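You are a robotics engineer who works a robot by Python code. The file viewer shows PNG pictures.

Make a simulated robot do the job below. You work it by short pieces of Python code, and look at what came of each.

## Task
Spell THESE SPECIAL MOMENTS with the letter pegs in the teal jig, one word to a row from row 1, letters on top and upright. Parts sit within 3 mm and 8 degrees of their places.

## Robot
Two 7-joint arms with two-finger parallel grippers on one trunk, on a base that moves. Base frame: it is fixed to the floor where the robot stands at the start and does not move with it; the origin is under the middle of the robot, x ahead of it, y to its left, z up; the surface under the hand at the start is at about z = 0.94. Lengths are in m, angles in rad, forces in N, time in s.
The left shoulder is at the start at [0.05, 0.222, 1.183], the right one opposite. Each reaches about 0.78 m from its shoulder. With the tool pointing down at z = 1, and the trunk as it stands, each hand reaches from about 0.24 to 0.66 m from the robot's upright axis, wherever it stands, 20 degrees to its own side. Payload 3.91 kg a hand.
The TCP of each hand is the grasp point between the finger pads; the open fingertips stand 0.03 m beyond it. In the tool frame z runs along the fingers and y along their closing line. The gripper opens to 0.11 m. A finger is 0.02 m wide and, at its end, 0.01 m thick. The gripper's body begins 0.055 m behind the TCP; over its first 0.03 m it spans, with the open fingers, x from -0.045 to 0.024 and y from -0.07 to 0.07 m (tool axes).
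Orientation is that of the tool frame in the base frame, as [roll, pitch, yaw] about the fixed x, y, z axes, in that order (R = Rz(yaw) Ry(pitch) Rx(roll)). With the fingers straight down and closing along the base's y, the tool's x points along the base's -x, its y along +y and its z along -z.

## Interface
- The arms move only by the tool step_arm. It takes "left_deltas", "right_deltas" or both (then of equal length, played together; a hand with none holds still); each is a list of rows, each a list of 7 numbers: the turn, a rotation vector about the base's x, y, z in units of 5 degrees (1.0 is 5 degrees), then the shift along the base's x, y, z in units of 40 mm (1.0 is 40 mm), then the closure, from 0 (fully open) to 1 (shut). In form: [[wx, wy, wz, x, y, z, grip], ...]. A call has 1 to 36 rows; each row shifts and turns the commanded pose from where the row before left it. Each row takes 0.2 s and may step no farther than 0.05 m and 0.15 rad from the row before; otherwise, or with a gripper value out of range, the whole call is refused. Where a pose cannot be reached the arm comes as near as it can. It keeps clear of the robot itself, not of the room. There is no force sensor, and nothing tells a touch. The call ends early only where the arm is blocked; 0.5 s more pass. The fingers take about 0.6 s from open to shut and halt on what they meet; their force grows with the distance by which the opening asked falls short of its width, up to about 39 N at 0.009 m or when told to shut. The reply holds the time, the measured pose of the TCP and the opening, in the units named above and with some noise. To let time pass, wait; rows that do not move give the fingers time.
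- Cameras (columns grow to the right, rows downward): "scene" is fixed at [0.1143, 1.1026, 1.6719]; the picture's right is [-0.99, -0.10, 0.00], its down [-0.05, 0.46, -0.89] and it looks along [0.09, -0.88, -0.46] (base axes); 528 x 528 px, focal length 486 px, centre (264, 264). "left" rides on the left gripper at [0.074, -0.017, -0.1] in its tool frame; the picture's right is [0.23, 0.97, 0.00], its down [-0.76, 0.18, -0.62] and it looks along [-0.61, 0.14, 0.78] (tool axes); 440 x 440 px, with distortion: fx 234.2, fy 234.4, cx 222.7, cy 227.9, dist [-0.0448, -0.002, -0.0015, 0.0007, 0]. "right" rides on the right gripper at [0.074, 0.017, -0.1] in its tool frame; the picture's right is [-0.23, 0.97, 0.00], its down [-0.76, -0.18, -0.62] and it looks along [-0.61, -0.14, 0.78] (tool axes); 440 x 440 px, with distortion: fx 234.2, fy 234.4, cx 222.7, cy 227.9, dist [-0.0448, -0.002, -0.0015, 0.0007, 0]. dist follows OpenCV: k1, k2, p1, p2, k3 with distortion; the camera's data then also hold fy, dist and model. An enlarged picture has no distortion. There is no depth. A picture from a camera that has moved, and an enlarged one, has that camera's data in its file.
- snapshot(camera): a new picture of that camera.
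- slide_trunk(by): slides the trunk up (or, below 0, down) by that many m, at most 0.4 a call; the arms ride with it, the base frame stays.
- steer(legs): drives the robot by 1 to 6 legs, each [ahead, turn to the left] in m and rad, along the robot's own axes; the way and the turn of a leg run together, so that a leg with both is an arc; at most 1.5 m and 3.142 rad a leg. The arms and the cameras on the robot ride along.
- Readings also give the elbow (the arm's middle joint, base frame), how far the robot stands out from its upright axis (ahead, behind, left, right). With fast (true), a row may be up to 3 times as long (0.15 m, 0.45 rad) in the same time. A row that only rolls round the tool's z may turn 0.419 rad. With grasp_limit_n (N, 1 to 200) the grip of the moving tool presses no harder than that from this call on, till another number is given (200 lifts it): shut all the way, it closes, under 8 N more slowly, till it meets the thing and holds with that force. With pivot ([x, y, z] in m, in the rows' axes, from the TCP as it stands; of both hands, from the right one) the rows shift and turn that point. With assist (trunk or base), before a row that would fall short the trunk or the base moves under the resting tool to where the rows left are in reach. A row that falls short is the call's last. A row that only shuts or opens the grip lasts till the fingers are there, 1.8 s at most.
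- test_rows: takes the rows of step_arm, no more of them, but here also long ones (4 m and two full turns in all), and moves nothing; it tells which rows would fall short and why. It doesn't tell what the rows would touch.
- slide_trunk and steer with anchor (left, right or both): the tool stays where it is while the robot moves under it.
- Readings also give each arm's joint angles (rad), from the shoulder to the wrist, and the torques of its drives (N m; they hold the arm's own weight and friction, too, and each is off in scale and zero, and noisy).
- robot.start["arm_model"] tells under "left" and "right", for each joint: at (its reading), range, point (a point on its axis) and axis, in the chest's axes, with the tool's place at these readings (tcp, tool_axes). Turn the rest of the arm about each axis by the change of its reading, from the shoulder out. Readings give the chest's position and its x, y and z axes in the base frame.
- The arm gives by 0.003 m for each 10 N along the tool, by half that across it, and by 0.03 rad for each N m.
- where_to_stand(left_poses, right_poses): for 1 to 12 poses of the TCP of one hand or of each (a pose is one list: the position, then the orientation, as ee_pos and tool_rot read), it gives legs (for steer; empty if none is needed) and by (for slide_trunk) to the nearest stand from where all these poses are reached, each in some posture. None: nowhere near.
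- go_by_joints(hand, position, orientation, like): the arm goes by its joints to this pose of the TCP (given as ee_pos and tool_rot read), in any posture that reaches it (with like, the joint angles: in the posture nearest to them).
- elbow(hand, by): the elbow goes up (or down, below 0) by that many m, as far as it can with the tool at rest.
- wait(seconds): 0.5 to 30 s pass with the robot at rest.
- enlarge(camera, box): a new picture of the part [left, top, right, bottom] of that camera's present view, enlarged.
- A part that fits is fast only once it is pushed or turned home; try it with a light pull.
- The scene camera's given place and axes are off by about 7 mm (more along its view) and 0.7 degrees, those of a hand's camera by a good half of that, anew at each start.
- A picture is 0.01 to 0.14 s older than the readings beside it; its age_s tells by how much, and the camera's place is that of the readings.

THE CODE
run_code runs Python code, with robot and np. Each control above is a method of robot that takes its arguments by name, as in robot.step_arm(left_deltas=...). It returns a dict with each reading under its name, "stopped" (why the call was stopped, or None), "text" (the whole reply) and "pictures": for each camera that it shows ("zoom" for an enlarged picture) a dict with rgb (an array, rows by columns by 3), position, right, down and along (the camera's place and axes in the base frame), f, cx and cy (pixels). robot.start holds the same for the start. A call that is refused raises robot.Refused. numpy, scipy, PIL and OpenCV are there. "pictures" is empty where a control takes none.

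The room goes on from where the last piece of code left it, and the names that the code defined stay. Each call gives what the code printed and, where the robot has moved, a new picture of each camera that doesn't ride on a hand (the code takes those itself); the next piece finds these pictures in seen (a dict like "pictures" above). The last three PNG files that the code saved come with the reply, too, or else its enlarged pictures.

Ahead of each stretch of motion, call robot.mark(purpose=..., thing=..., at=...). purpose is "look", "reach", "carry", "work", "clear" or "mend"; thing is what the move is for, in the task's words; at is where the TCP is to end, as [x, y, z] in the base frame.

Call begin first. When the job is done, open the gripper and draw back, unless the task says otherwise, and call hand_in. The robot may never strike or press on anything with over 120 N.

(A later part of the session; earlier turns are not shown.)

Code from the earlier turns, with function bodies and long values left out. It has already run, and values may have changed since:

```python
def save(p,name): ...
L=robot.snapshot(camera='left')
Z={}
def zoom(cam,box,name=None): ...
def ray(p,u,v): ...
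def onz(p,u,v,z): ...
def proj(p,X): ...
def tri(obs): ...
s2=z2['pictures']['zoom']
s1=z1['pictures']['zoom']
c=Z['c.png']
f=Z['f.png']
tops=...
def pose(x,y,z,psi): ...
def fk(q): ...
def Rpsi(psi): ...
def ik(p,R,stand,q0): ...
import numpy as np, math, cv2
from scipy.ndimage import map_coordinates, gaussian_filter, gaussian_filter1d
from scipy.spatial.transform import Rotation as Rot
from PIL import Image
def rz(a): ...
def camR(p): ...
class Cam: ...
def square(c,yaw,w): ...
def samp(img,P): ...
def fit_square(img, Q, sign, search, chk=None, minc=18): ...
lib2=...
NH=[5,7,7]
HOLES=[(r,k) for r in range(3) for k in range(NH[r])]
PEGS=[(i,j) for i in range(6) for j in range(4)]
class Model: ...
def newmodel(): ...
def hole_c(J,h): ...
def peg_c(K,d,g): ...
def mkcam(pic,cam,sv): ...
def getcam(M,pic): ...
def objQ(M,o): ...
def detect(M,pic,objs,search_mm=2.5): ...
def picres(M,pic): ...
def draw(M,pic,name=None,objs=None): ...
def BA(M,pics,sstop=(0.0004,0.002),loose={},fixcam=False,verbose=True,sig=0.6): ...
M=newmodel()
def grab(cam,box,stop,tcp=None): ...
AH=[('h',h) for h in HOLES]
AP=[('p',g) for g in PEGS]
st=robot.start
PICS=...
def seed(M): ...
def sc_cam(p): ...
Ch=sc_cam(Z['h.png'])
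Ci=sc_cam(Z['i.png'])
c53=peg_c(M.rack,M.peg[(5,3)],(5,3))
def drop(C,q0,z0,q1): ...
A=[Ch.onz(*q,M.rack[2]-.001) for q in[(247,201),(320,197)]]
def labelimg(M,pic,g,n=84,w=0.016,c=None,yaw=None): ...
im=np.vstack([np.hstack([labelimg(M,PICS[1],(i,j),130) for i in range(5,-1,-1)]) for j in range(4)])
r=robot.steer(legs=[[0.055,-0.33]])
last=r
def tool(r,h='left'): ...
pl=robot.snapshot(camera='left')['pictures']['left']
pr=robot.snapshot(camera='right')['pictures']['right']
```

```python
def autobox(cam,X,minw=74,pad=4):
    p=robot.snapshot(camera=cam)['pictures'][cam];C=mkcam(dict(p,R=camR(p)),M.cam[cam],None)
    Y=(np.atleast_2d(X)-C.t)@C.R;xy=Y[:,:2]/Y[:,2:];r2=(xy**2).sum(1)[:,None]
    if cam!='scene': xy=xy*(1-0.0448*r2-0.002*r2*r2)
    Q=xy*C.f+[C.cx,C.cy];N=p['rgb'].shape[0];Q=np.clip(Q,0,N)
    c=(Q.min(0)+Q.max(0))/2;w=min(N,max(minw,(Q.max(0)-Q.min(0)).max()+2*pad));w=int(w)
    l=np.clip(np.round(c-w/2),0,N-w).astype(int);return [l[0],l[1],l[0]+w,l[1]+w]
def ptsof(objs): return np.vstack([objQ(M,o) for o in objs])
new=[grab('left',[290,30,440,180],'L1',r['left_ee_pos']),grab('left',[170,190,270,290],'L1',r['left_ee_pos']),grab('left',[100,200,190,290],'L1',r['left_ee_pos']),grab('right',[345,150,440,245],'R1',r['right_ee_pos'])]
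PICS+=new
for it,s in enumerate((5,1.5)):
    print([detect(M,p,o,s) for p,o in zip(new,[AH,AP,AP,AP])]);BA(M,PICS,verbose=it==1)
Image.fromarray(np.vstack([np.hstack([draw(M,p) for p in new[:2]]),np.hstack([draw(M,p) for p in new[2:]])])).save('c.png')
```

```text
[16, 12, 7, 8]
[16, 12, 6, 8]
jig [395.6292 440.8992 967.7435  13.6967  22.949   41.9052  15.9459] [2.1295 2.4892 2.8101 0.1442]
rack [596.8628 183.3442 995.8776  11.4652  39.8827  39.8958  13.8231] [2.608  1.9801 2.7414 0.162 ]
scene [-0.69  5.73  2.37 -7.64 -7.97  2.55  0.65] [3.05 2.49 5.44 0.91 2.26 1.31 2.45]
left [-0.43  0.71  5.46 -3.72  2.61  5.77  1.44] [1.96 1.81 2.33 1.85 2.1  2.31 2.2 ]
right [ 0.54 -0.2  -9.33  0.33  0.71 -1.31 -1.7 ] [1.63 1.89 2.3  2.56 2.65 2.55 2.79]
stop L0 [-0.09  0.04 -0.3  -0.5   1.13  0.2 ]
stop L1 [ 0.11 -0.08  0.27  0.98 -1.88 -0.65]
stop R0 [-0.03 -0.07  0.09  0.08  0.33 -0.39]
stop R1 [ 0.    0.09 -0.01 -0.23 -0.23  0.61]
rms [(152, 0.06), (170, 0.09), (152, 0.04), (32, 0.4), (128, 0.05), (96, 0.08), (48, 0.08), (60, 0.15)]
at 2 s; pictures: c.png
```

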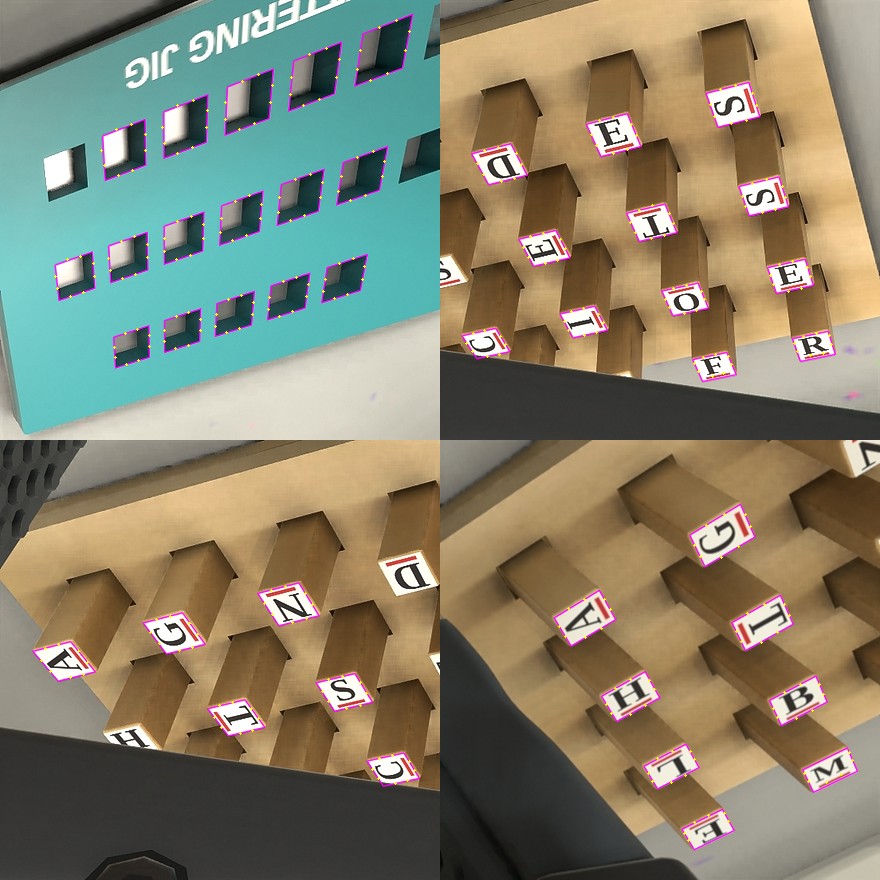

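```python
lib3=r'''
def Rpsi(psi): return Rot.from_euler('xyz',[math.pi,0,math.radians(psi)]).as_matrix()
def G(w): return float(np.clip(1-w/0.11,0,1))
def rows_from(P,Rs,Gs,p0,R0):
    rows=[]
    for p,R,g in zip(P,Rs,Gs):
        w=Rot.from_matrix(R@R0.T).as_rotvec()
        rows.append([*(w/math.radians(5)),*((p-p0)/0.04),g]);p0,R0=p,R
    return [[float(x) for x in r] for r in rows]
def sm(x): x=np.clip(x,0,1);return x*x*(3-2*x)
def arc_path(p0,psi0,p1,psi1,zclear0,zclear1,ztop,vup=0.03,vdown=0.025,vmax=0.042):
    # straight up to zclear0, a rounded crossing at ztop, straight down from zclear1; returns dense samples and per-row stations
    a=np.r_[p0[:2],max(zclear0,p0[2])];b=np.r_[p1[:2],max(zclear1,p1[2])];n=400
    u=np.linspace(0,1,n)[:,None];h=max(ztop,a[2],b[2])
    xy=a[:2]+(b[:2]-a[:2])*(1-np.cos(np.pi*u))/2
    zl=a[2]+(b[2]-a[2])*(1-np.cos(np.pi*u))/2
    z=zl+(ztop-(a[2]+b[2])/2)*np.sin(np.pi*u)*(ztop>(a[2]+b[2])/2)
    mid=np.c_[xy,z,psi0+(psi1-psi0)*(0.5*u+0.5*(1-np.cos(np.pi*u))/2)]
    up=np.c_[np.linspace(p0,a,60),np.full(60,psi0)];dn=np.c_[np.linspace(b,p1,60),np.full(60,psi1)]
    X=np.vstack([up,mid,dn]);d=np.linalg.norm(np.diff(X[:,:3],axis=0),axis=1);dr=np.radians(np.abs(np.diff(X[:,3])))
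    s=np.r_[0,np.cumsum(d)];sm_=(s[1:]+s[:-1])/2
    v=np.minimum(vmax,np.minimum(0.012+0.55*sm_,0.008+0.5*(s[-1]-sm_)))
    T=np.r_[0,np.cumsum(np.maximum(d/v,dr/0.146)+1e-9)];N=int(np.ceil(T[-1]))
    t=np.linspace(0,T[-1],N+1)[1:]
    return np.c_[[np.interp(t,T,X[:,k]) for k in range(4)]].T
class S: pass
def run(P,Rs,Gs,test=False,**kw):
    rows=rows_from(P,Rs,Gs,S.p,S.R)
    if test: return robot.test_rows(left_deltas=rows)
    for i in range(0,len(rows),36):
        r=robot.step_arm(left_deltas=rows[i:i+36],**kw);S.last=r
        if r['stopped']: print('STOPPED',r['text']);break
    S.p,S.R,S.g=np.array(P[-1]),Rs[-1],Gs[-1];S.n+=1
    t,R=tool(r);S.log.append((S.n,S.p.copy(),S.R.copy(),t,R))
    print('n',S.n,'rows',len(rows),'t',r['t'],'tcp',t,'err',np.round((t-S.p)*1e3,1),'rot',np.round(Rot.from_matrix(R@S.R.T).as_rotvec()*1e3,1),'w',r['left_width'],'q',r['left_joint angles'])
    if r['stopped']: raise RuntimeError('stopped')
    return r
def travel(p1,psi1,g1,zc0,zc1,ztop,tilt=np.zeros(3),test=False,gfrac=(0.2,0.7),**kw):
    X=arc_path(S.p,S.psi,np.array(p1),psi1,zc0,zc1,ztop);N=len(X);u=np.arange(1,N+1)/N
    t0=Rot.from_matrix(S.R@Rpsi(S.psi).T).as_rotvec();w=sm((u-0.15)/0.7)
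    Rs=[Rot.from_rotvec(t0*(1-k)+tilt*k).as_matrix()@Rpsi(x[3]) for x,k in zip(X,w)]
    Gs=list(S.g+(g1-S.g)*sm((u-gfrac[0])/(gfrac[1]-gfrac[0])))
    if not test: S.psi=psi1
    return run(X[:,:3],Rs,Gs,test,**kw)
'''
open('lib3.py','w').write(lib3);exec(lib3)
S.p,S.R=tool(last);S.psi=math.degrees(last['left_tool_rot'][2])-360;S.g=0.0;S.n=1;S.log=[];S.last=last
ry=math.degrees(M.rack[3]);jy=math.degrees(M.jig[3])
pc=lambda g:peg_c(M.rack,M.peg[g],g);hc=lambda h:hole_c(M.jig,h)
def tst(seq):
    P_=[];Rs=[];psi=S.psi;p=S.p
    for q,a in seq:
        n=int(abs(a-psi)//100)+1
        for k in range(1,n+1): P_.append(p+(q-p)*k/n);Rs.append(Rpsi(psi+(a-psi)*k/n))
        psi=a;p=q
    print(run(P_,Rs,[0.7]*len(P_),True)['text'])
up=lambda p,z:np.r_[p[:2],z]
tst([(up(pc((4,2)),1.005),ry-90),(up(hc((0,0)),1.005),jy-90),(up(pc((0,0)),1.08),ry-90),(up(pc((0,0)),1.005),ry-90),(up(hc((2,6)),1.08),jy-90),(up(hc((2,6)),1.0),jy-90),(up(hc((2,0)),1.08),jy-90),(up(pc((0,0)),1.08),ry+90),(up(pc((0,3)),1.005),ry),(up(hc((2,6)),1.0),jy+90),(up(hc((2,0)),1.0),jy+90),(up(pc((3,0)),1.0),ry+90)])
print(travel(up(pc((4,2)),1.05),ry-90,G(.028),0,1.06,0,test=True)['text'])
print(arc_path(S.p,S.psi,up(pc((4,2)),1.05),ry-90,0,1.06,0))
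```

```text
left hand would fall short: row 6, 8, 9 (row 6: joint 1, 6 at its end (1 is at the shoulder); short by 0.024 m and 0.0 rad; another posture of the arm reaches the last pose; with assist the robot looks for a place from which the rows are in reach)
every row is in reach
[[   0.4045    0.2609    1.1608 -190.801 ]
 [   0.4136    0.2596    1.1551 -182.7751]
 [   0.4246    0.258     1.1482 -174.7492]
 [   0.4367    0.2563    1.1406 -166.7233]
 [   0.4494    0.2545    1.1326 -158.6973]
 [   0.4626    0.2526    1.1244 -150.6714]
 [   0.476     0.2507    1.116  -142.6455]
 [   0.4895    0.2488    1.1075 -134.6196]
 [   0.5029    0.2469    1.0991 -126.5936]
 [   0.5161    0.245     1.0909 -118.5677]
 [   0.5289    0.2432    1.0829 -110.5418]
 [   0.5409    0.2415    1.0753 -102.5159]
 [   0.5519    0.2399    1.0684  -94.4899]
 [   0.5609    0.2387    1.0628  -86.464 ]
 [   0.5654    0.238     1.0599  -78.5348]
 [   0.5654    0.238     1.05    -78.5348]]
at 2 s; pictures: scene
```

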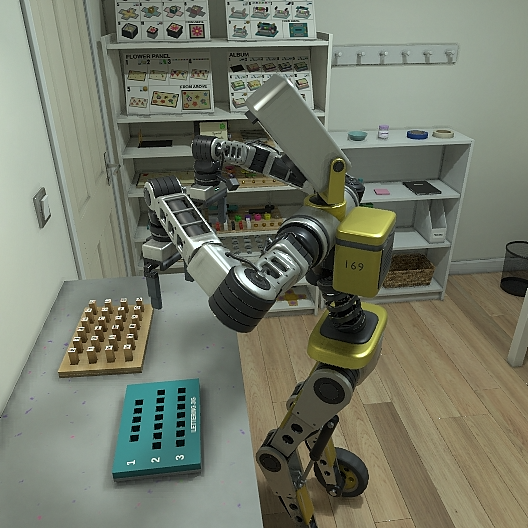

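```python
def tst(seq):
    P_=[];Rs=[];psi=S.psi;p=S.p;lab=[]
    for i,(q,a) in enumerate(seq):
        n=int(abs(a-psi)//100)+1
        for k in range(1,n+1): P_.append(p+(q-p)*k/n);Rs.append(Rpsi(psi+(a-psi)*k/n));lab.append(i)
        psi=a;p=q
    print(lab,run(P_,Rs,[0.7]*len(P_),True)['text'])
for g in [(4,2),(0,0),(0,3),(3,0)]:
  for h in [(0,0),(0,4),(1,6),(2,0),(2,6)]:
    print(g,h,end=' ');tst([(up(pc(g),1.005),ry-90),(up(pc(g),1.07),ry-90),(up(hc(h),1.07),jy-90),(up(hc(h),1.005),jy-90),(up(hc(h),1.05),jy-90),(up(pc(g),1.05),ry+90),(up(hc(h),1.07),jy+90),(up(hc(h),1.005),jy+90)])
```

```text
(4, 2) (0, 0) [0, 0, 1, 2, 3, 4, 5, 5, 6, 7] every row is in reach
(4, 2) (0, 4) [0, 0, 1, 2, 3, 4, 5, 5, 6, 7] every row is in reach
(4, 2) (1, 6) [0, 0, 1, 2, 3, 4, 5, 5, 6, 7] every row is in reach
(4, 2) (2, 0) [0, 0, 1, 2, 3, 4, 5, 5, 6, 7] every row is in reach
(4, 2) (2, 6) [0, 0, 1, 2, 3, 4, 5, 5, 6, 7] every row is in reach
(0, 0) (0, 0) [0, 0, 1, 2, 3, 4, 5, 5, 6, 7] every row is in reach
(0, 0) (0, 4) [0, 0, 1, 2, 3, 4, 5, 5, 6, 7] every row is in reach
(0, 0) (1, 6) [0, 0, 1, 2, 3, 4, 5, 5, 6, 7] every row is in reach
(0, 0) (2, 0) [0, 0, 1, 2, 3, 4, 5, 5, 6, 7] left hand would fall short: row 4, 6, 7, 9 (row 4: joint 1, 6 at its end (1 is at the shoulder); short by 0.108 m and 0.0 rad; another posture of the arm reaches the last pose; with assist the robot looks for a place from which the rows are in reach)
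(0, 0) (2, 6) [0, 0, 1, 2, 3, 4, 5, 5, 6, 7] left hand would fall short: row 4, 9 (row 4: joint 1, 6 at its end (1 is at the shoulder); short by 0.012 m and 0.0 rad; another posture of the arm reaches the last pose; with assist the robot looks for a place from which the rows are in reach)
(0, 3) (0, 0) [0, 0, 1, 2, 3, 4, 5, 5, 6, 7] every row is in reach
(0, 3) (0, 4) [0, 0, 1, 2, 3, 4, 5, 5, 6, 7] every row is in reach
(0, 3) (1, 6) [0, 0, 1, 2, 3, 4, 5, 5, 6, 7] every row is in reach
(0, 3) (2, 0) [0, 0, 1, 2, 3, 4, 5, 5, 6, 7] every row is in reach
(0, 3) (2, 6) [0, 0, 1, 2, 3, 4, 5, 5, 6, 7] every row is in reach
(3, 0) (0, 0) [0, 0, 1, 2, 3, 4, 5, 5, 6, 7] every row is in reach
(3, 0) (0, 4) [0, 0, 1, 2, 3, 4, 5, 5, 6, 7] every row is in reach
(3, 0) (1, 6) [0, 0, 1, 2, 3, 4, 5, 5, 6, 7] every row is in reach
(3, 0) (2, 0) [0, 0, 1, 2, 3, 4, 5, 5, 6, 7] every row is in reach
(3, 0) (2, 6) [0, 0, 1, 2, 3, 4, 5, 5, 6, 7] every row is in reach
at 2 s; pictures: scene
```

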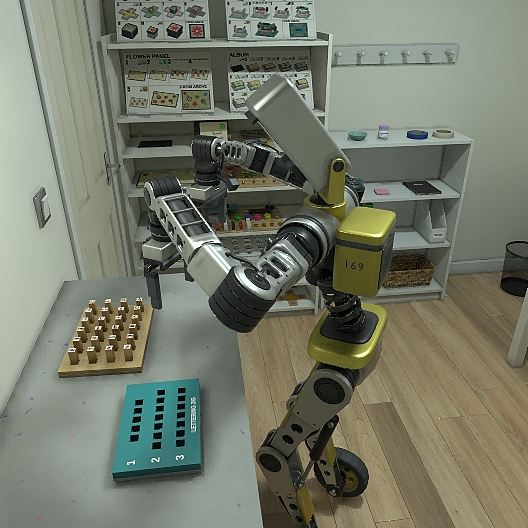

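```python
g=(4,2)
robot.mark(purpose='reach',thing='letter peg T',at=up(pc(g),1.006).tolist())
r=travel(up(pc(g),1.045),ry-90,G(.028),0,1.055,0)
def look(objs_list,search=(4,1.5),ba=True,verbose=True,keep=True):
    sid='S%d'%S.n;t,_=tool(S.last);new=[]
    for objs in objs_list:
        p=grab('left',autobox('left',ptsof(objs)),sid,t);p['want']=objs;p['tool']=tool(S.last);new.append(p)
    if keep: PICS.extend(new)
    for i,s in enumerate(search):
        n=[detect(M,p,p['want'],s) for p in new]
        if ba: BA(M,PICS,verbose=verbose and i==len(search)-1)
    print('found',n);return new
pl=robot.snapshot(camera='left')['pictures']['left'];save(pl,'h.png')
t,R_=tool(r);print(R_.T@(pl['position']-t))
new=look([[('p',(i,j)) for i in(3,4,5) for j in(1,2,3)],[('p',(i,j)) for i in(0,1,2) for j in range(4)]])
Image.fromarray(np.hstack([draw(M,p) for p in new])).save('c.png')
```

```text
n 2 rows 16 t 5.2 tcp [0.5658 0.2389 1.0454] err [0.4 0.9 0.4] rot [2.8 1.2 4.7] w 0.0287 q [-0.414, 2.265, 0.11, 1.778, -0.976, 1.122, -0.784]
[ 0.0745 -0.0174 -0.0997]
jig [395.8773 443.2721 966.8143  13.7482  23.0261  42.0419  15.9986] [0.4342 0.4401 2.3735 0.1087]
rack [598.0154 185.0344 995.0077  11.5185  40.0116  40.0269  13.8196] [0.5241 0.5319 2.3544 0.1294]
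scene [ 0.08  6.53 -2.19 -7.66 -8.75  2.05  0.68] [1.74 2.22 2.91 0.78 1.77 1.02 2.38]
left [ 1.34  0.89  5.34 -3.25  3.33  5.31  1.55] [0.53 1.52 1.86 1.6  1.74 1.89 1.76]
right [ 1.48 -0.33 -9.13  0.08  1.47 -1.87 -1.94] [1.14 1.7  2.04 2.53 2.37 2.26 2.78]
stop L0 [-0.08  0.1  -0.33 -0.51  0.94  0.41]
stop L1 [ 0.12 -0.13  0.17  0.68 -2.13 -0.56]
stop R0 [-0.04 -0.07  0.11  0.18  0.32 -0.26]
stop R1 [ 0.03  0.1  -0.04 -0.34 -0.22  0.59]
stop S2 [-0.01 -0.03  0.13 -0.63  0.04 -0.23]
rms [(152, 0.06), (170, 0.1), (152, 0.05), (32, 0.43), (128, 0.05), (96, 0.1), (48, 0.04), (60, 0.11), (52, 0.26), (14, 0.08)]
found [7, 2]
at 5 s; pictures: scene, h.png, c.png
```

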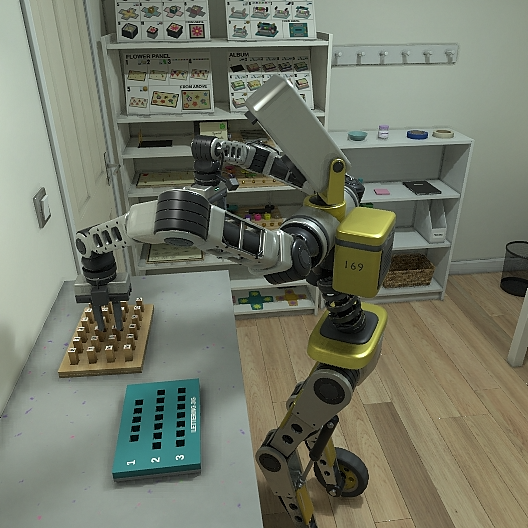

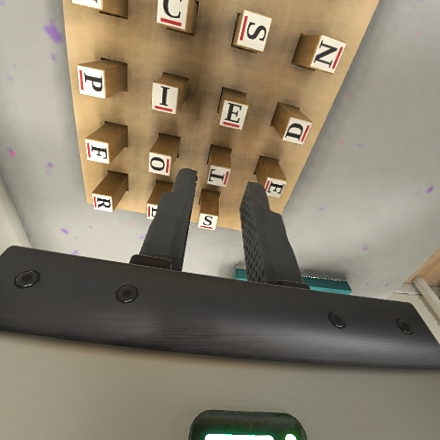

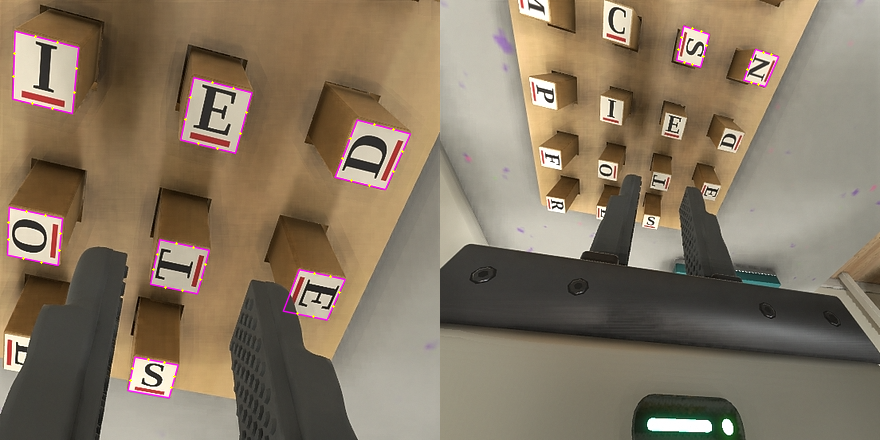

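```python
def toolcam(pic,tp):
    C=mkcam(dict(pic,R=camR(pic)),M.cam['left'],None);t,R=tp
    return Cam(R.T@C.R,R.T@(C.t-t),C.f,C.cx,C.cy)
MOUNT=[]
for rr,p in((st,L['pictures']['left']),(S.last,pl)):
    t,R_=tool(rr);MOUNT.append((R_.T@(p['position']-t),R_.T@camR(p)))
mt=np.array([0.074,-0.017,-0.1]);mR=Rot.from_matrix([m[1] for m in MOUNT]).mean().as_matrix()
def tcam(pic): return mkcam(dict(pic,R=mR,position=mt),M.cam['left'],None)
def fingers(pic,w):
    C=tcam(pic);im=pic['rgb'].copy()
    for s in(-1,1):
        X=np.array([[.01,s*w/2,-.01],[.01,s*w/2,.03],[-.01,s*w/2,.03],[-.01,s*w/2,-.01]]);Q=C.proj(X)
        cv2.polylines(im,[np.round((Q-.5)*16).astype(np.int32)],False,(255,0,255),1,cv2.LINE_AA,4)
    return im
p=zoom('left',[165,150,285,270])
Image.fromarray(np.hstack([fingers(Z['b.png'],.11),fingers(Z['e.png'],.11),fingers(p,.028)])).save('c.png')
C=tcam(Z['b.png']);C2=tcam(Z['e.png'])
for z in(.026,.028,.03,.032,.034): print(z,C.onz(312,69,z),C.onz(317,175,z),C2.onz(402,1,z),C2.onz(321,148,z))
print(pc(g),S.p)
```

```text
0.026 [ 0.0115 -0.0553  0.026 ] [-0.0073 -0.0551  0.026 ] [0.0117 0.055  0.026 ] [-0.0074  0.0549  0.026 ]
0.028 [ 0.0105 -0.0559  0.028 ] [-0.0086 -0.0557  0.028 ] [0.0107 0.0562 0.028 ] [-0.0087  0.056   0.028 ]
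0.03 [ 0.0095 -0.0566  0.03  ] [-0.0098 -0.0564  0.03  ] [0.0097 0.0573 0.03  ] [-0.0099  0.0572  0.03  ]
0.032 [ 0.0086 -0.0572  0.032 ] [-0.0111 -0.057   0.032 ] [0.0088 0.0585 0.032 ] [-0.0112  0.0583  0.032 ]
0.034 [ 0.0076 -0.0579  0.034 ] [-0.0124 -0.0577  0.034 ] [0.0078 0.0596 0.034 ] [-0.0125  0.0594  0.034 ]
[0.5664 0.2399 0.995 ] [0.5654 0.238  1.045 ]
at 5 s; pictures: c.png
```

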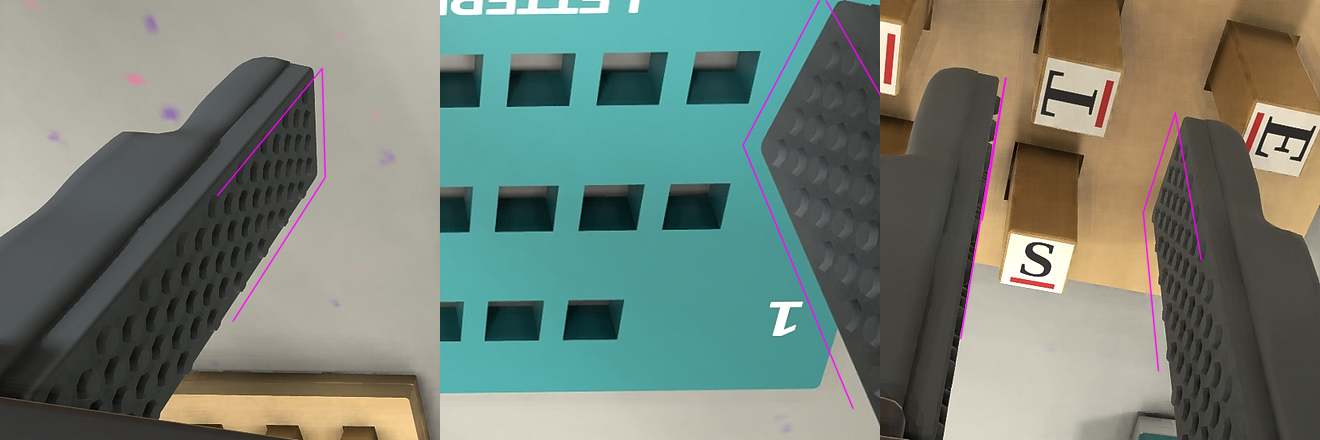

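```python
mt=np.array([0.074,-0.01735,-0.1])
def est_tool(pic):
    C=getcam(M,pic);T=tcam(pic);R=C.R@T.R.T;return C.t-R@T.t,R
def line(p1,R1,g1=None,n=None,vmax=0.015,extra=0,**kw):
    p1=np.array(p1);d=np.linalg.norm(p1-S.p);n=n or max(2,int(np.ceil(d*1.5/vmax)))
    u=sm(np.arange(1,n+1)/n);w=Rot.from_matrix(R1@S.R.T).as_rotvec();g1=S.g if g1 is None else g1
    P=[S.p+(p1-S.p)*k for k in u];Rs=[Rot.from_rotvec(w*k).as_matrix()@S.R for k in u]
    return run(P,Rs,[S.g]*n,**kw)
te,Re=est_tool(new[0]);print(te,Rot.from_matrix(Re@S.R.T).as_rotvec())
S.dp=te-S.p;S.dR=Re@S.R.T
def descend_grip(pt,psi,dp,dR):
    R1=dR.T@Rpsi(psi);p1=pt-dp;w=Rot.from_matrix(R1@S.R.T).as_rotvec();n=4
    u=sm(np.arange(1,n+1)/n);ul=sm(np.arange(1,n+1)/2)
    P=[np.r_[S.p[:2]+(p1-S.p)[:2]*a,S.p[2]+(p1-S.p)[2]*k] for k,a in zip(u,ul)];Rs=[Rot.from_rotvec(w*a).as_matrix()@S.R for a in ul]
    return run(P+[P[-1]]*2,Rs+[Rs[-1]]*2,[S.g]*(n+1)+[1.0],grasp_limit_n=20)
r=descend_grip(up(pc(g),M.rack[2]+0.010),ry-90,S.dp,S.dR)
p=zoom('left',[165,150,285,270],'a.png')
new=look([[('p',(i,j)) for i in(3,4) for j in(0,1,3)]+[('p',(3,2))]],ba=False,keep=False,search=(2,))
draw(M,new[0],'b.png')
```

```text
[0.5661 0.2386 1.0454] [0.0038 0.0014 0.0019]
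n 3 rows 6 t 7.5 tcp [0.5675 0.2396 1.0052] err [1.9 0.3 0.6] rot [0.9 0.4 1.6] w 0.0143 q [-0.508, 2.244, 0.105, 1.792, -1.023, 1.019, -0.764]
found [6]
at 8 s; pictures: scene, a.png, b.png
```

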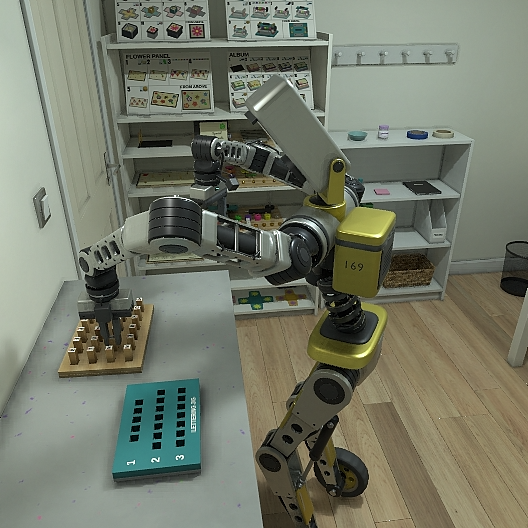

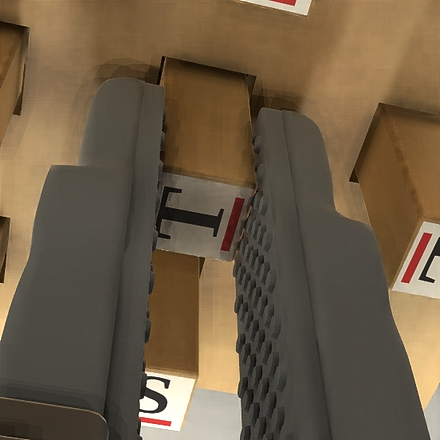

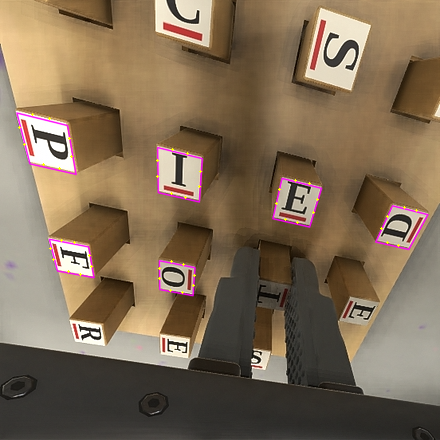

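```python
PICS.extend(new)
ry=math.degrees(M.rack[3]);jy=math.degrees(M.jig[3]);h=(0,0)
tilt=Rot.from_matrix(S.dR.T).as_rotvec()
robot.mark(purpose='carry',thing='letter peg T',at=up(hc(h),1.005).tolist())
print(travel(up(hc(h),1.034)-S.dp,jy-90,1.0,1.06,1.055,1.075,tilt=tilt,test=True)['text'])
r=travel(up(hc(h),1.034)-S.dp,jy-90,1.0,1.06,1.055,1.075,tilt=tilt)
new=look([[('h',(r_,k)) for r_ in(0,1) for k in range(4)]+[('h',(0,4))],AH])
p=zoom('left',[180,140,260,220],'a.png');PZ=p
Image.fromarray(np.hstack([draw(M,p) for p in new])).save('c.png')
te,Re=est_tool(new[0]);print(te,te-S.p,Rot.from_matrix(Re@S.R.T).as_rotvec(),Rot.from_matrix(Re@Rpsi(jy-90).T).as_rotvec(),hc(h))
```

```text
every row is in reach
n 4 rows 12 t 10.4 tcp [0.4258 0.4981 1.0325] err [ 0.8  0.7 -1.1] rot [ 0.  -4.2 -2.3] w 0.0143 q [0.616, 2.258, -1.117, 1.765, -1.054, 1.148, -1.477]
jig [396.2528 442.6856 967.6374  13.7995  22.9586  41.9186  15.9653] [0.287  0.2844 2.3171 0.0756]
rack [597.999  185.4455 995.6979  11.5647  39.8874  39.8887  13.7627] [0.4293 0.4291 2.308  0.1037]
scene [-0.1   5.99  0.4  -8.   -9.7   1.57  1.38] [1.27 2.17 2.45 0.71 1.33 0.8  2.26]
left [ 0.99  1.61  5.91 -2.94  4.07  4.49  1.59] [0.39 1.47 1.82 1.3  1.41 1.43 1.37]
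right [ 2.72 -0.09 -8.64 -0.34  1.45 -2.29 -1.85] [0.95 1.66 2.01 2.51 2.34 2.04 2.78]
stop L0 [ 0.01 -0.15 -0.31 -1.07  0.45 -0.1 ]
stop L1 [ 0.06  0.07  0.09  0.99 -2.21 -0.57]
stop R0 [ 0.03 -0.17  0.12 -0.36 -0.03 -0.93]
stop R1 [ 0.01  0.24 -0.05  0.16 -0.06  1.27]
stop S2 [ 0.05 -0.47  0.29 -1.17  0.03 -0.2 ]
stop S3 [-0.15  0.05  0.25  0.11  0.15 -0.03]
stop S4 [-0.    0.41 -0.35 -0.17 -0.    0.7 ]
rms [(152, 0.07), (170, 0.1), (152, 0.06), (32, 0.44), (128, 0.04), (96, 0.1), (48, 0.04), (60, 0.12), (52, 0.26), (14, 0.08), (46, 0.1), (48, 0.09), (112, 0.06)]
found [6, 14]
[0.4248 0.4964 1.034 ] [-0.0002 -0.001   0.0004] [ 0.0011 -0.0036 -0.0028] [-0.0027 -0.005  -0.0047] [0.426  0.4973 0.9676]
at 10 s; pictures: scene, a.png, c.png
```

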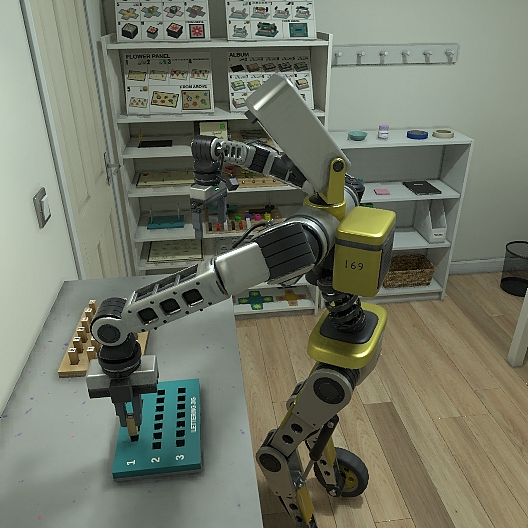

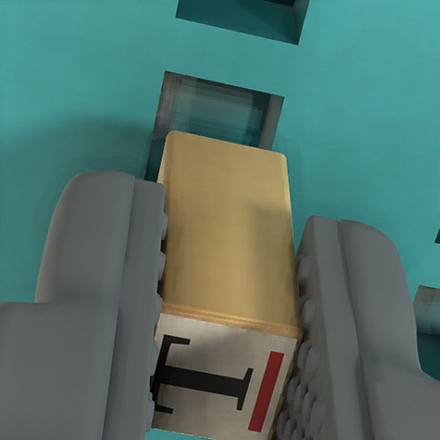

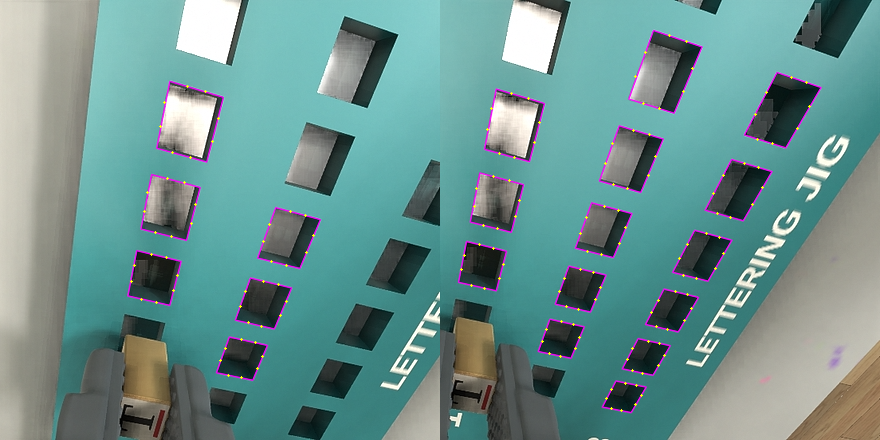

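```python
M.cam['left']
def edge_pts(img,C,A,B,nrm3,sign,search=8,n=6,l=(0.2,0.8)):
    # A,B 3D ends; nrm3: 3D outward direction; sign=+1: inside brighter
    a,b=C.proj(np.array([A,B]));t=(b-a)/np.linalg.norm(b-a);nn=np.array([t[1],-t[0]])
    m=(np.array(A)+B)/2
    if nn@(C.proj(m+np.array(nrm3)*1e-3)[0]-C.proj(m)[0])<0: nn=-nn
    Sx=np.arange(-search-4,search+4.01,.25);out=[];ed=np.linspace(l[0],l[1],n+1)
    for l0,l1 in zip(ed[:-1],ed[1:]):
        P=a+(b-a)*np.linspace(l0,l1,8)[:,None,None]+nn*Sx[None,:,None];pr=samp(img,P).mean(0)
        gq=-sign*gaussian_filter1d(pr,3,order=1)*4;mk=np.abs(Sx)<=search;k=np.where(mk)[0][gq[mk].argmax()]
        d=0.5*(gq[k-1]-gq[k+1])/(gq[k-1]-2*gq[k]+gq[k+1]-1e-9)
        out.append(np.r_[a+(b-a)*(l0+l1)/2+nn*(Sx[k]+np.clip(d,-1,1)*.25),gq[k]])
    return np.array(out)
def onplane(C,uv,ax,val):
    d=C.ray(*uv[:2]);return C.t+d*(val-C.t[ax])/d[ax]
PZ=zoom('left',[180,150,260,230],'a.png');C=tcam(PZ);rgb=PZ['rgb'].astype(float);Iw=rgb[...,0]-rgb[...,2];Ib=rgb[...,2]
zt=0.0095;wl=0.0069
e1=edge_pts(Ib,C,[wl,-wl,zt],[wl,wl,zt],[1,0,0],1,10);e2=edge_pts(rgb[...,0],C,[-wl,-wl,zt],[-wl,wl,zt],[-1,0,0],1,10);e3=edge_pts(Ib,C,[-wl,wl,zt],[wl,wl,zt],[0,1,0],1,10)
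for e in(e1,e2,e3): print(np.round([onplane(C,q,2,zt)[:2]*1e3 for q in e],2).tolist(),e[:,2].round())
zb=.055;w=.0075
e4=edge_pts(Iw,C,[w,-w,zb],[w,w,zb],[0,0,1],1,15);e5=edge_pts(Iw,C,[w,-w,.042],[w,-w,zb],[0,-1,0],1,12);e6=edge_pts(Iw,C,[w,w,.035],[w,w,zb],[0,1,0],1,12)
for e in(e4,e5,e6): print(np.round([onplane(C,q,0,w)[1:]*1e3 for q in e],2).tolist(),e[:,2].round())
im=PZ['rgb'].copy()
for e in(e1,e2,e3,e4,e5,e6):
    for q in e: cv2.circle(im,(int(q[0]),int(q[1])),1,(255,0,255),-1)
Image.fromarray(im).resize((880,880),Image.BICUBIC).save('a.png')
Cw=getcam(M,new[1])
im=new[1]['rgb'].copy()
for dz,col in((.015,(255,0,0)),(.018,(0,255,0))):
  for hh in [(1,2),(1,3),(1,4),(2,3)]:
    cv2.polylines(im,[np.round((Cw.proj(square(hc(hh)-[0,0,dz],M.jig[3],.016))-.5)*16).astype(np.int32)],True,col,1,cv2.LINE_AA,4)
Image.fromarray(im[0:280,140:420]).resize((840,840),Image.BICUBIC).save('b.png')
```

```text
[[6.15, -3.46], [6.19, -2.09], [6.24, -0.71], [6.83, 0.64], [6.85, 2.02], [5.81, 3.49]] [10. 13. 11.  9.  7.  4.]
[[-8.19, -3.42], [-8.2, -2.04], [-8.2, -0.66], [-8.18, 0.73], [-8.15, 2.12], [-8.16, 3.52]] [ 7. 13. 24. 28. 27. 30.]
[[-3.22, 6.51], [-1.81, 6.5], [-0.42, 6.53], [0.97, 6.5], [2.33, 6.5], [3.66, 6.53]] [27. 25. 23. 29. 27. 25.]
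[[-3.99, 52.3], [-2.52, 52.2], [-1.04, 52.29], [0.46, 52.49], [1.98, 52.9], [3.4, 52.23]] [0. 0. 0. 1. 1. 0.]
[[-8.18, 44.87], [-8.05, 46.17], [-7.66, 47.58], [-6.67, 49.21], [-6.54, 50.57], [-6.4, 51.96]] [19. 14.  3.  1.  1.  1.]
[[6.34, 38.84], [6.32, 40.73], [6.32, 42.67], [6.31, 44.65], [6.22, 46.61], [5.94, 48.48]] [39. 39. 37. 36. 31.  7.]
at 10 s; pictures: a.png, b.png
```

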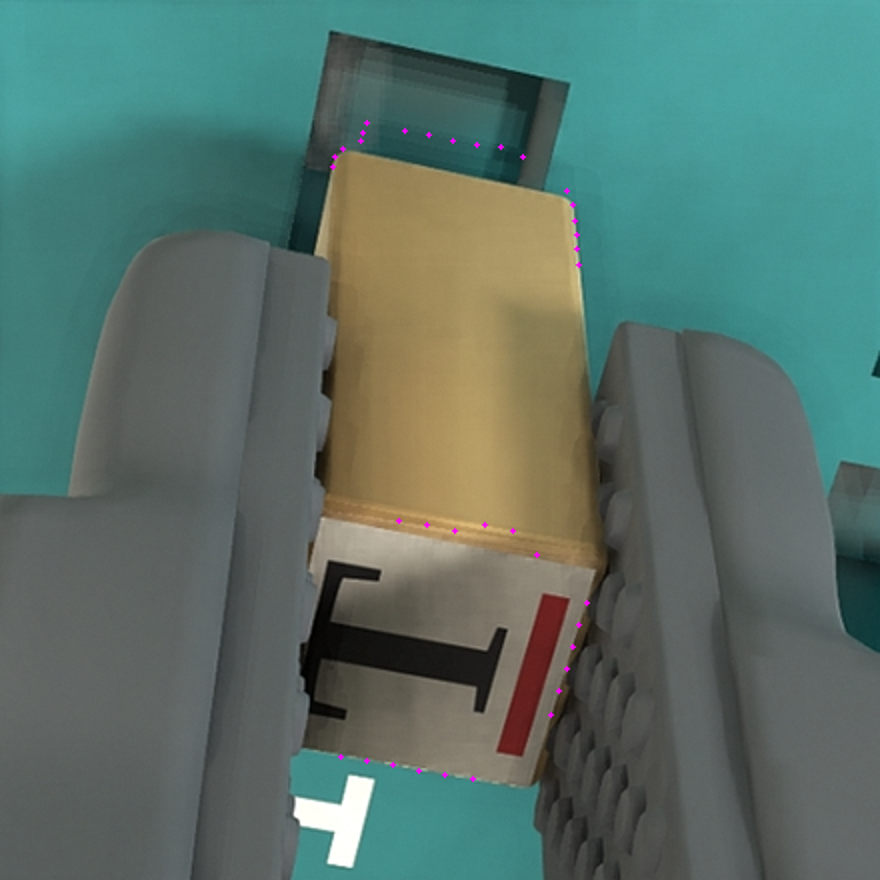

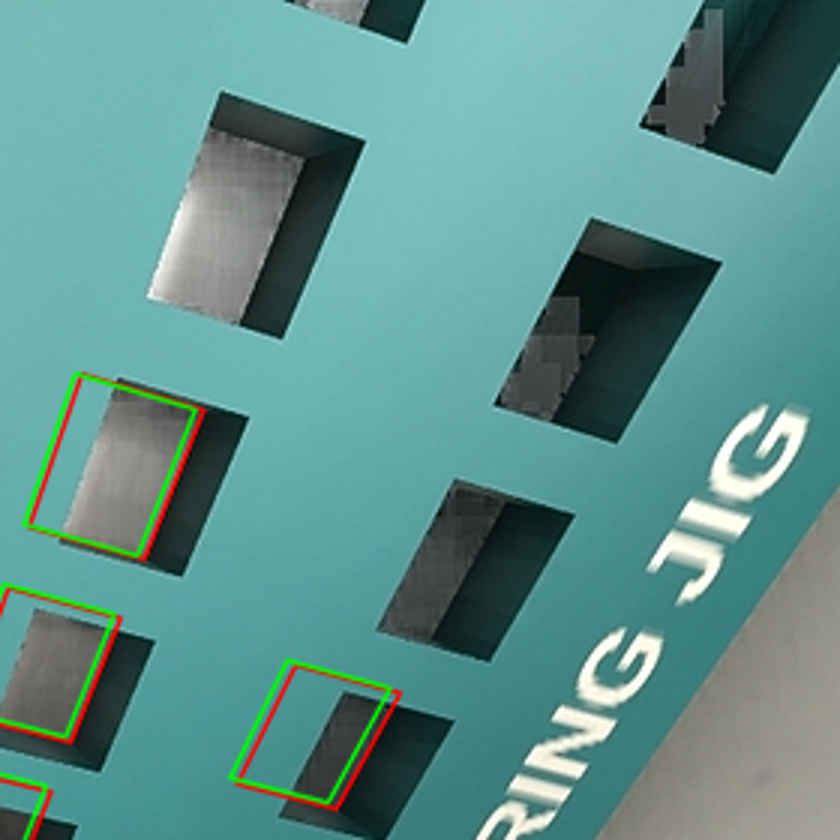

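```python
def peg_edges(PZ,x0=0.,y0=0.,zt=.0095,Lp=.042,s=12):
    C=tcam(PZ);rgb=PZ['rgb'].astype(float);R_,G_,B_=[rgb[...,k] for k in range(3)]
    Iw=R_-B_;Ic=-200*(R_-B_)/(R_+B_+10);wl=.0069;w=.0075;zb=zt+Lp;o=np.array([x0,y0,0])
    E={}
    E['front']=edge_pts(Ic,C,o+[wl,-wl,zt],o+[wl,wl,zt],[1,0,0],1,s)
    E['back']=edge_pts(R_,C,o+[-wl,-wl,zt],o+[-wl,wl,zt],[-1,0,0],1,s)
    E['foot']=edge_pts(Iw,C,o+[w,-w,zb],o+[w,w,zb],[0,0,1],1,s+6)
    E['right']=edge_pts(Iw,C,o+[w,w,.033],o+[w,w,zb],[0,1,0],1,s,l=(.1,.8))
    E['left']=edge_pts(Iw,C,o+[w,-w,.040],o+[w,-w,zb],[0,-1,0],1,s,l=(.1,.8))
    return C,E
C,E=peg_edges(PZ,-.0013,0)
for zt in(.007,.008,.009,.010,.011):
    xf=np.median([onplane(C,q,2,zt)[0] for q in E['front']]);xb=np.median([onplane(C,q,2,zt)[0] for q in E['back']]);xc=(xf+xb)/2
    zb=np.median([onplane(C,q,0,xc+.0075)[2] for q in E['foot']])
    yr=[onplane(C,q,0,xc+.0075)[1] for q in E['right']];yl=[onplane(C,q,0,xc+.0075)[1] for q in E['left']]
    print(zt,'label',round((xf-xb)*1e3,2),'xc',round(xc*1e3,2),'L',round((zb-zt)*1e3,2),np.round(np.array(yr)*1e3,2),np.round(np.array(yl)*1e3,2))
im=PZ['rgb'].copy()
for e in E.values():
    for q in e: cv2.circle(im,(int(q[0]),int(q[1])),1,(255,0,255),-1)
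Image.fromarray(im).resize((880,880),Image.BICUBIC).save('a.png')
p3=[p for p in PICS if p['stop']=='S3'][0];t3,R3=est_tool(p3);print('peg top in tool at grasp',R3.T@(pc((4,2))-t3)*1e3,Rot.from_matrix(R3@Rpsi(ry-90).T).as_rotvec())
# rack floor from the emptied hole
ps=zoom('scene',[95,325,135,365],'b.png')
```

```text
0.007 label 13.45 xc 0.37 L 39.78 [6.22 6.22 6.22 6.21 6.2  6.19] [-8.56 -8.49 -8.42 -8.34 -8.27 -8.19]
0.008 label 13.58 xc -0.3 L 40.33 [6.45 6.45 6.45 6.44 6.43 6.43] [-8.49 -8.42 -8.34 -8.26 -8.2  -8.11]
0.009 label 13.71 xc -0.97 L 40.89 [6.68 6.68 6.68 6.68 6.66 6.66] [-8.42 -8.35 -8.27 -8.19 -8.12 -8.03]
0.01 label 13.85 xc -1.64 L 41.44 [6.92 6.92 6.92 6.91 6.89 6.89] [-8.35 -8.27 -8.19 -8.11 -8.05 -7.96]
0.011 label 13.98 xc -2.3 L 41.99 [7.15 7.15 7.15 7.14 7.13 7.12] [-8.27 -8.2  -8.12 -8.04 -7.97 -7.88]
peg top in tool at grasp [-0.8883 -0.2555  9.3815] [-0.0037 -0.      0.0006]
at 10 s; pictures: a.png, b.png
```

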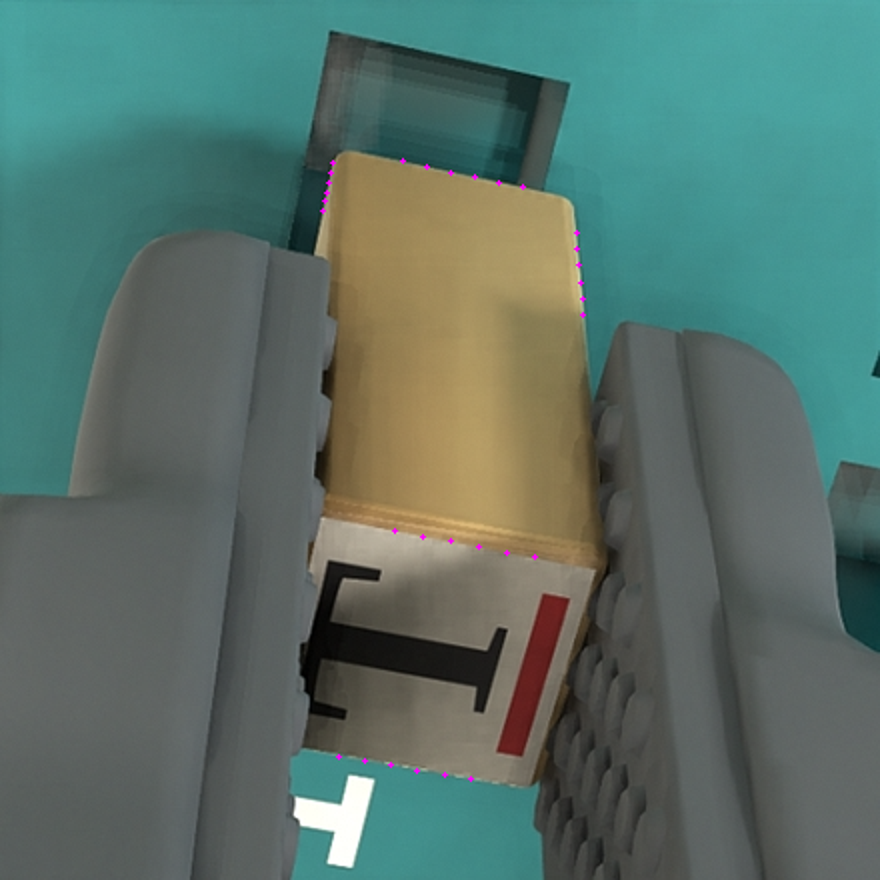

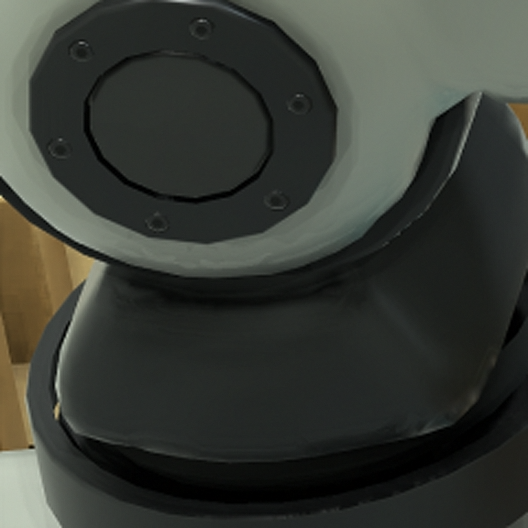

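```python
LS=0.0411
def peg_in_hand(show='a.png'):
    PZ=zoom('left',[180,150,260,230]);x0,y0,zt=-0.0005,-.0004,.0095
    for s in(16,6):
        C,E=peg_edges(PZ,x0,y0,zt,LS,s)
        def lab(z):
            xf=np.median([onplane(C,q,2,z)[0] for q in E['front']]);xb=np.median([onplane(C,q,2,z)[0] for q in E['back']]);return xf-xb,(xf+xb)/2
        a,b=lab(.009)[0],lab(.011)[0];zl=.009+(0.01376-a)/(b-a)*.002
        zt=float(np.clip(zl,.006,.013));x0=lab(zt)[1]
    xf=np.median([onplane(C,q,2,zt+LS)[0] for q in E['foot']])-.0075
    Ff=np.array([onplane(C,q,2,zt+LS) for q in E['foot']]);yaw=-np.polyfit(Ff[:,1],Ff[:,0],1)[0]
    yr=np.median([onplane(C,q,0,xf+.0075)[1] for q in E['right']])+.00025;yl=np.median([onplane(C,q,2,zt+LS)[1] for q in E['left'][2:]])
    im=PZ['rgb'].copy()
    for e in E.values():
        for q in e: cv2.circle(im,(int(q[0]),int(q[1])),1,(255,0,255),-1)
    S.pim=im
    print('peg: zt %.2f xtop %.2f xfoot %.2f yl %.2f yr %.2f yaw %.3f'%(zl*1e3,x0*1e3,xf*1e3,yl*1e3,yr*1e3,yaw),'min grad',{k:int(np.median(v[:,2])) for k,v in E.items()})
    return np.array([xf,(yl+yr)/2,zt+.042]),dict(zl=zl,x0=x0,xf=xf,yl=yl,yr=yr,yaw=yaw)
foot,info=peg_in_hand()
te,Re=est_tool(new[0]);fw=te+Re@foot;print('foot',fw,'err',(fw-hc(h))*1e3)
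R1=Rpsi(jy-90)@Re.T@S.R
p1=S.p+(hc(h)+[0,0,.002]-Rpsi(jy-90)@foot-te)
r=line(p1,R1,n=3)
new=look([[('h',(r_,k)) for r_ in(0,1) for k in range(4)]+[('h',(0,4))]],search=(1.5,),verbose=False)
foot,info=peg_in_hand()
te,Re=est_tool(new[0]);fw=te+Re@foot;print('foot',fw,'err',(fw-hc(h))*1e3,te-S.p,Rot.from_matrix(Re@Rpsi(jy-90).T).as_rotvec())
Image.fromarray(np.hstack([S.pim,draw(M,new[0])])).save('c.png')
```

```text
peg: zt 9.34 xtop -1.20 xfoot -1.21 yl -7.90 yr 7.01 yaw -0.004 min grad {'front': 12, 'back': 23, 'foot': 29, 'right': 37, 'left': 20}
foot [0.4252 0.4975 0.9827] err [-0.7654  0.2565 15.029 ]
n 5 rows 3 t 11.3 tcp [0.4275 0.4982 1.0217] err [1.4 1.2 1.1] rot [ 3.6 -1.3 -2. ] w 0.0143 q [0.6, 2.236, -1.131, 1.768, -1.075, 1.119, -1.452]
found [6]
peg: zt 9.38 xtop -1.09 xfoot -1.09 yl -7.77 yr 7.17 yaw -0.003 min grad {'front': 12, 'back': 24, 'foot': 18, 'right': 29, 'left': 16}
foot [0.4265 0.4977 0.9698] err [0.43   0.1439 2.0224] [ 0.0005 -0.0007  0.0005] [0.004  0.0036 0.0014]
at 11 s; pictures: scene, c.png
```

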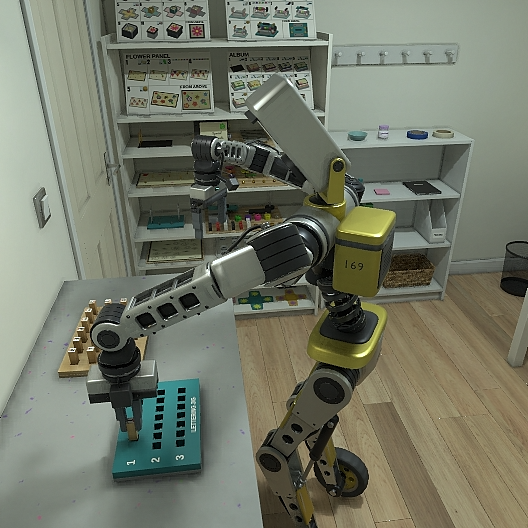

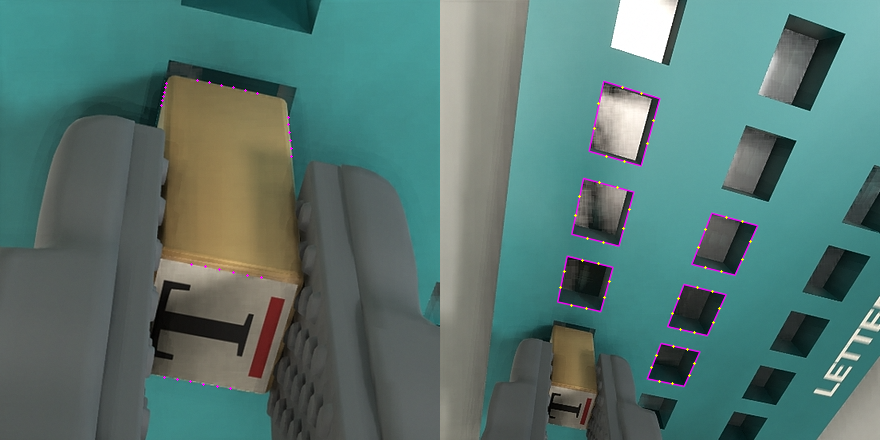

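```python
DEPTH=0.0155
def insert(err,gain=0.85,push=0.0005):
    p0=S.p.copy();dz=err[2]+DEPTH+push;xy=p0[:2]-gain*err[:2]
    zs=[0.3*err[2],err[2]+0.001,err[2]+0.006,err[2]+0.012,dz]
    return run([np.r_[xy,p0[2]-z] for z in zs],[S.R]*len(zs),[S.g]*len(zs))
r=insert(fw-hc(h))
def check_in(h,foot0):
    new=look([[('h',(r_,k)) for r_ in(0,1) for k in range(4)]+[('h',(0,4))]],search=(1.5,),verbose=False)
    te,Re=est_tool(new[0]);PZ=zoom('left',[180,150,260,230]);C,E=peg_edges(PZ,foot0[0],foot0[1],foot0[2]-.042,LS,8)
    zt=foot0[2]-.042;xf=np.median([onplane(C,q,2,zt)[0] for q in E['front']]);xb=np.median([onplane(C,q,2,zt)[0] for q in E['back']])
    print('label',(xf-xb)*1e3,'x',(xf+xb)*500,'foot-hole',(te+Re@foot0-hc(h))*1e3,'te-cmd',(te-S.p)*1e3);return PZ
PZ=check_in(h,foot);save(PZ,'a.png');print(r['left_joint torques'])
```

```text
n 6 rows 5 t 12.6 tcp [0.4267 0.4963 1.0069] err [ 1.  -0.6  4.3] rot [ 6.3 -4.  -3. ] w 0.0143 q [0.597, 2.217, -1.161, 1.775, -1.093, 1.077, -1.442]
found [6]
label 13.768257007279024 x -0.9560988536928723 foot-hole [ -0.4618  -0.3996 -12.1379] te-cmd [-0.1287 -1.0244  4.0945]
[-0.33, 7.52, 3.23, -0.98, 0.09, -0.03, 0.04]
at 13 s; pictures: scene, a.png
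```

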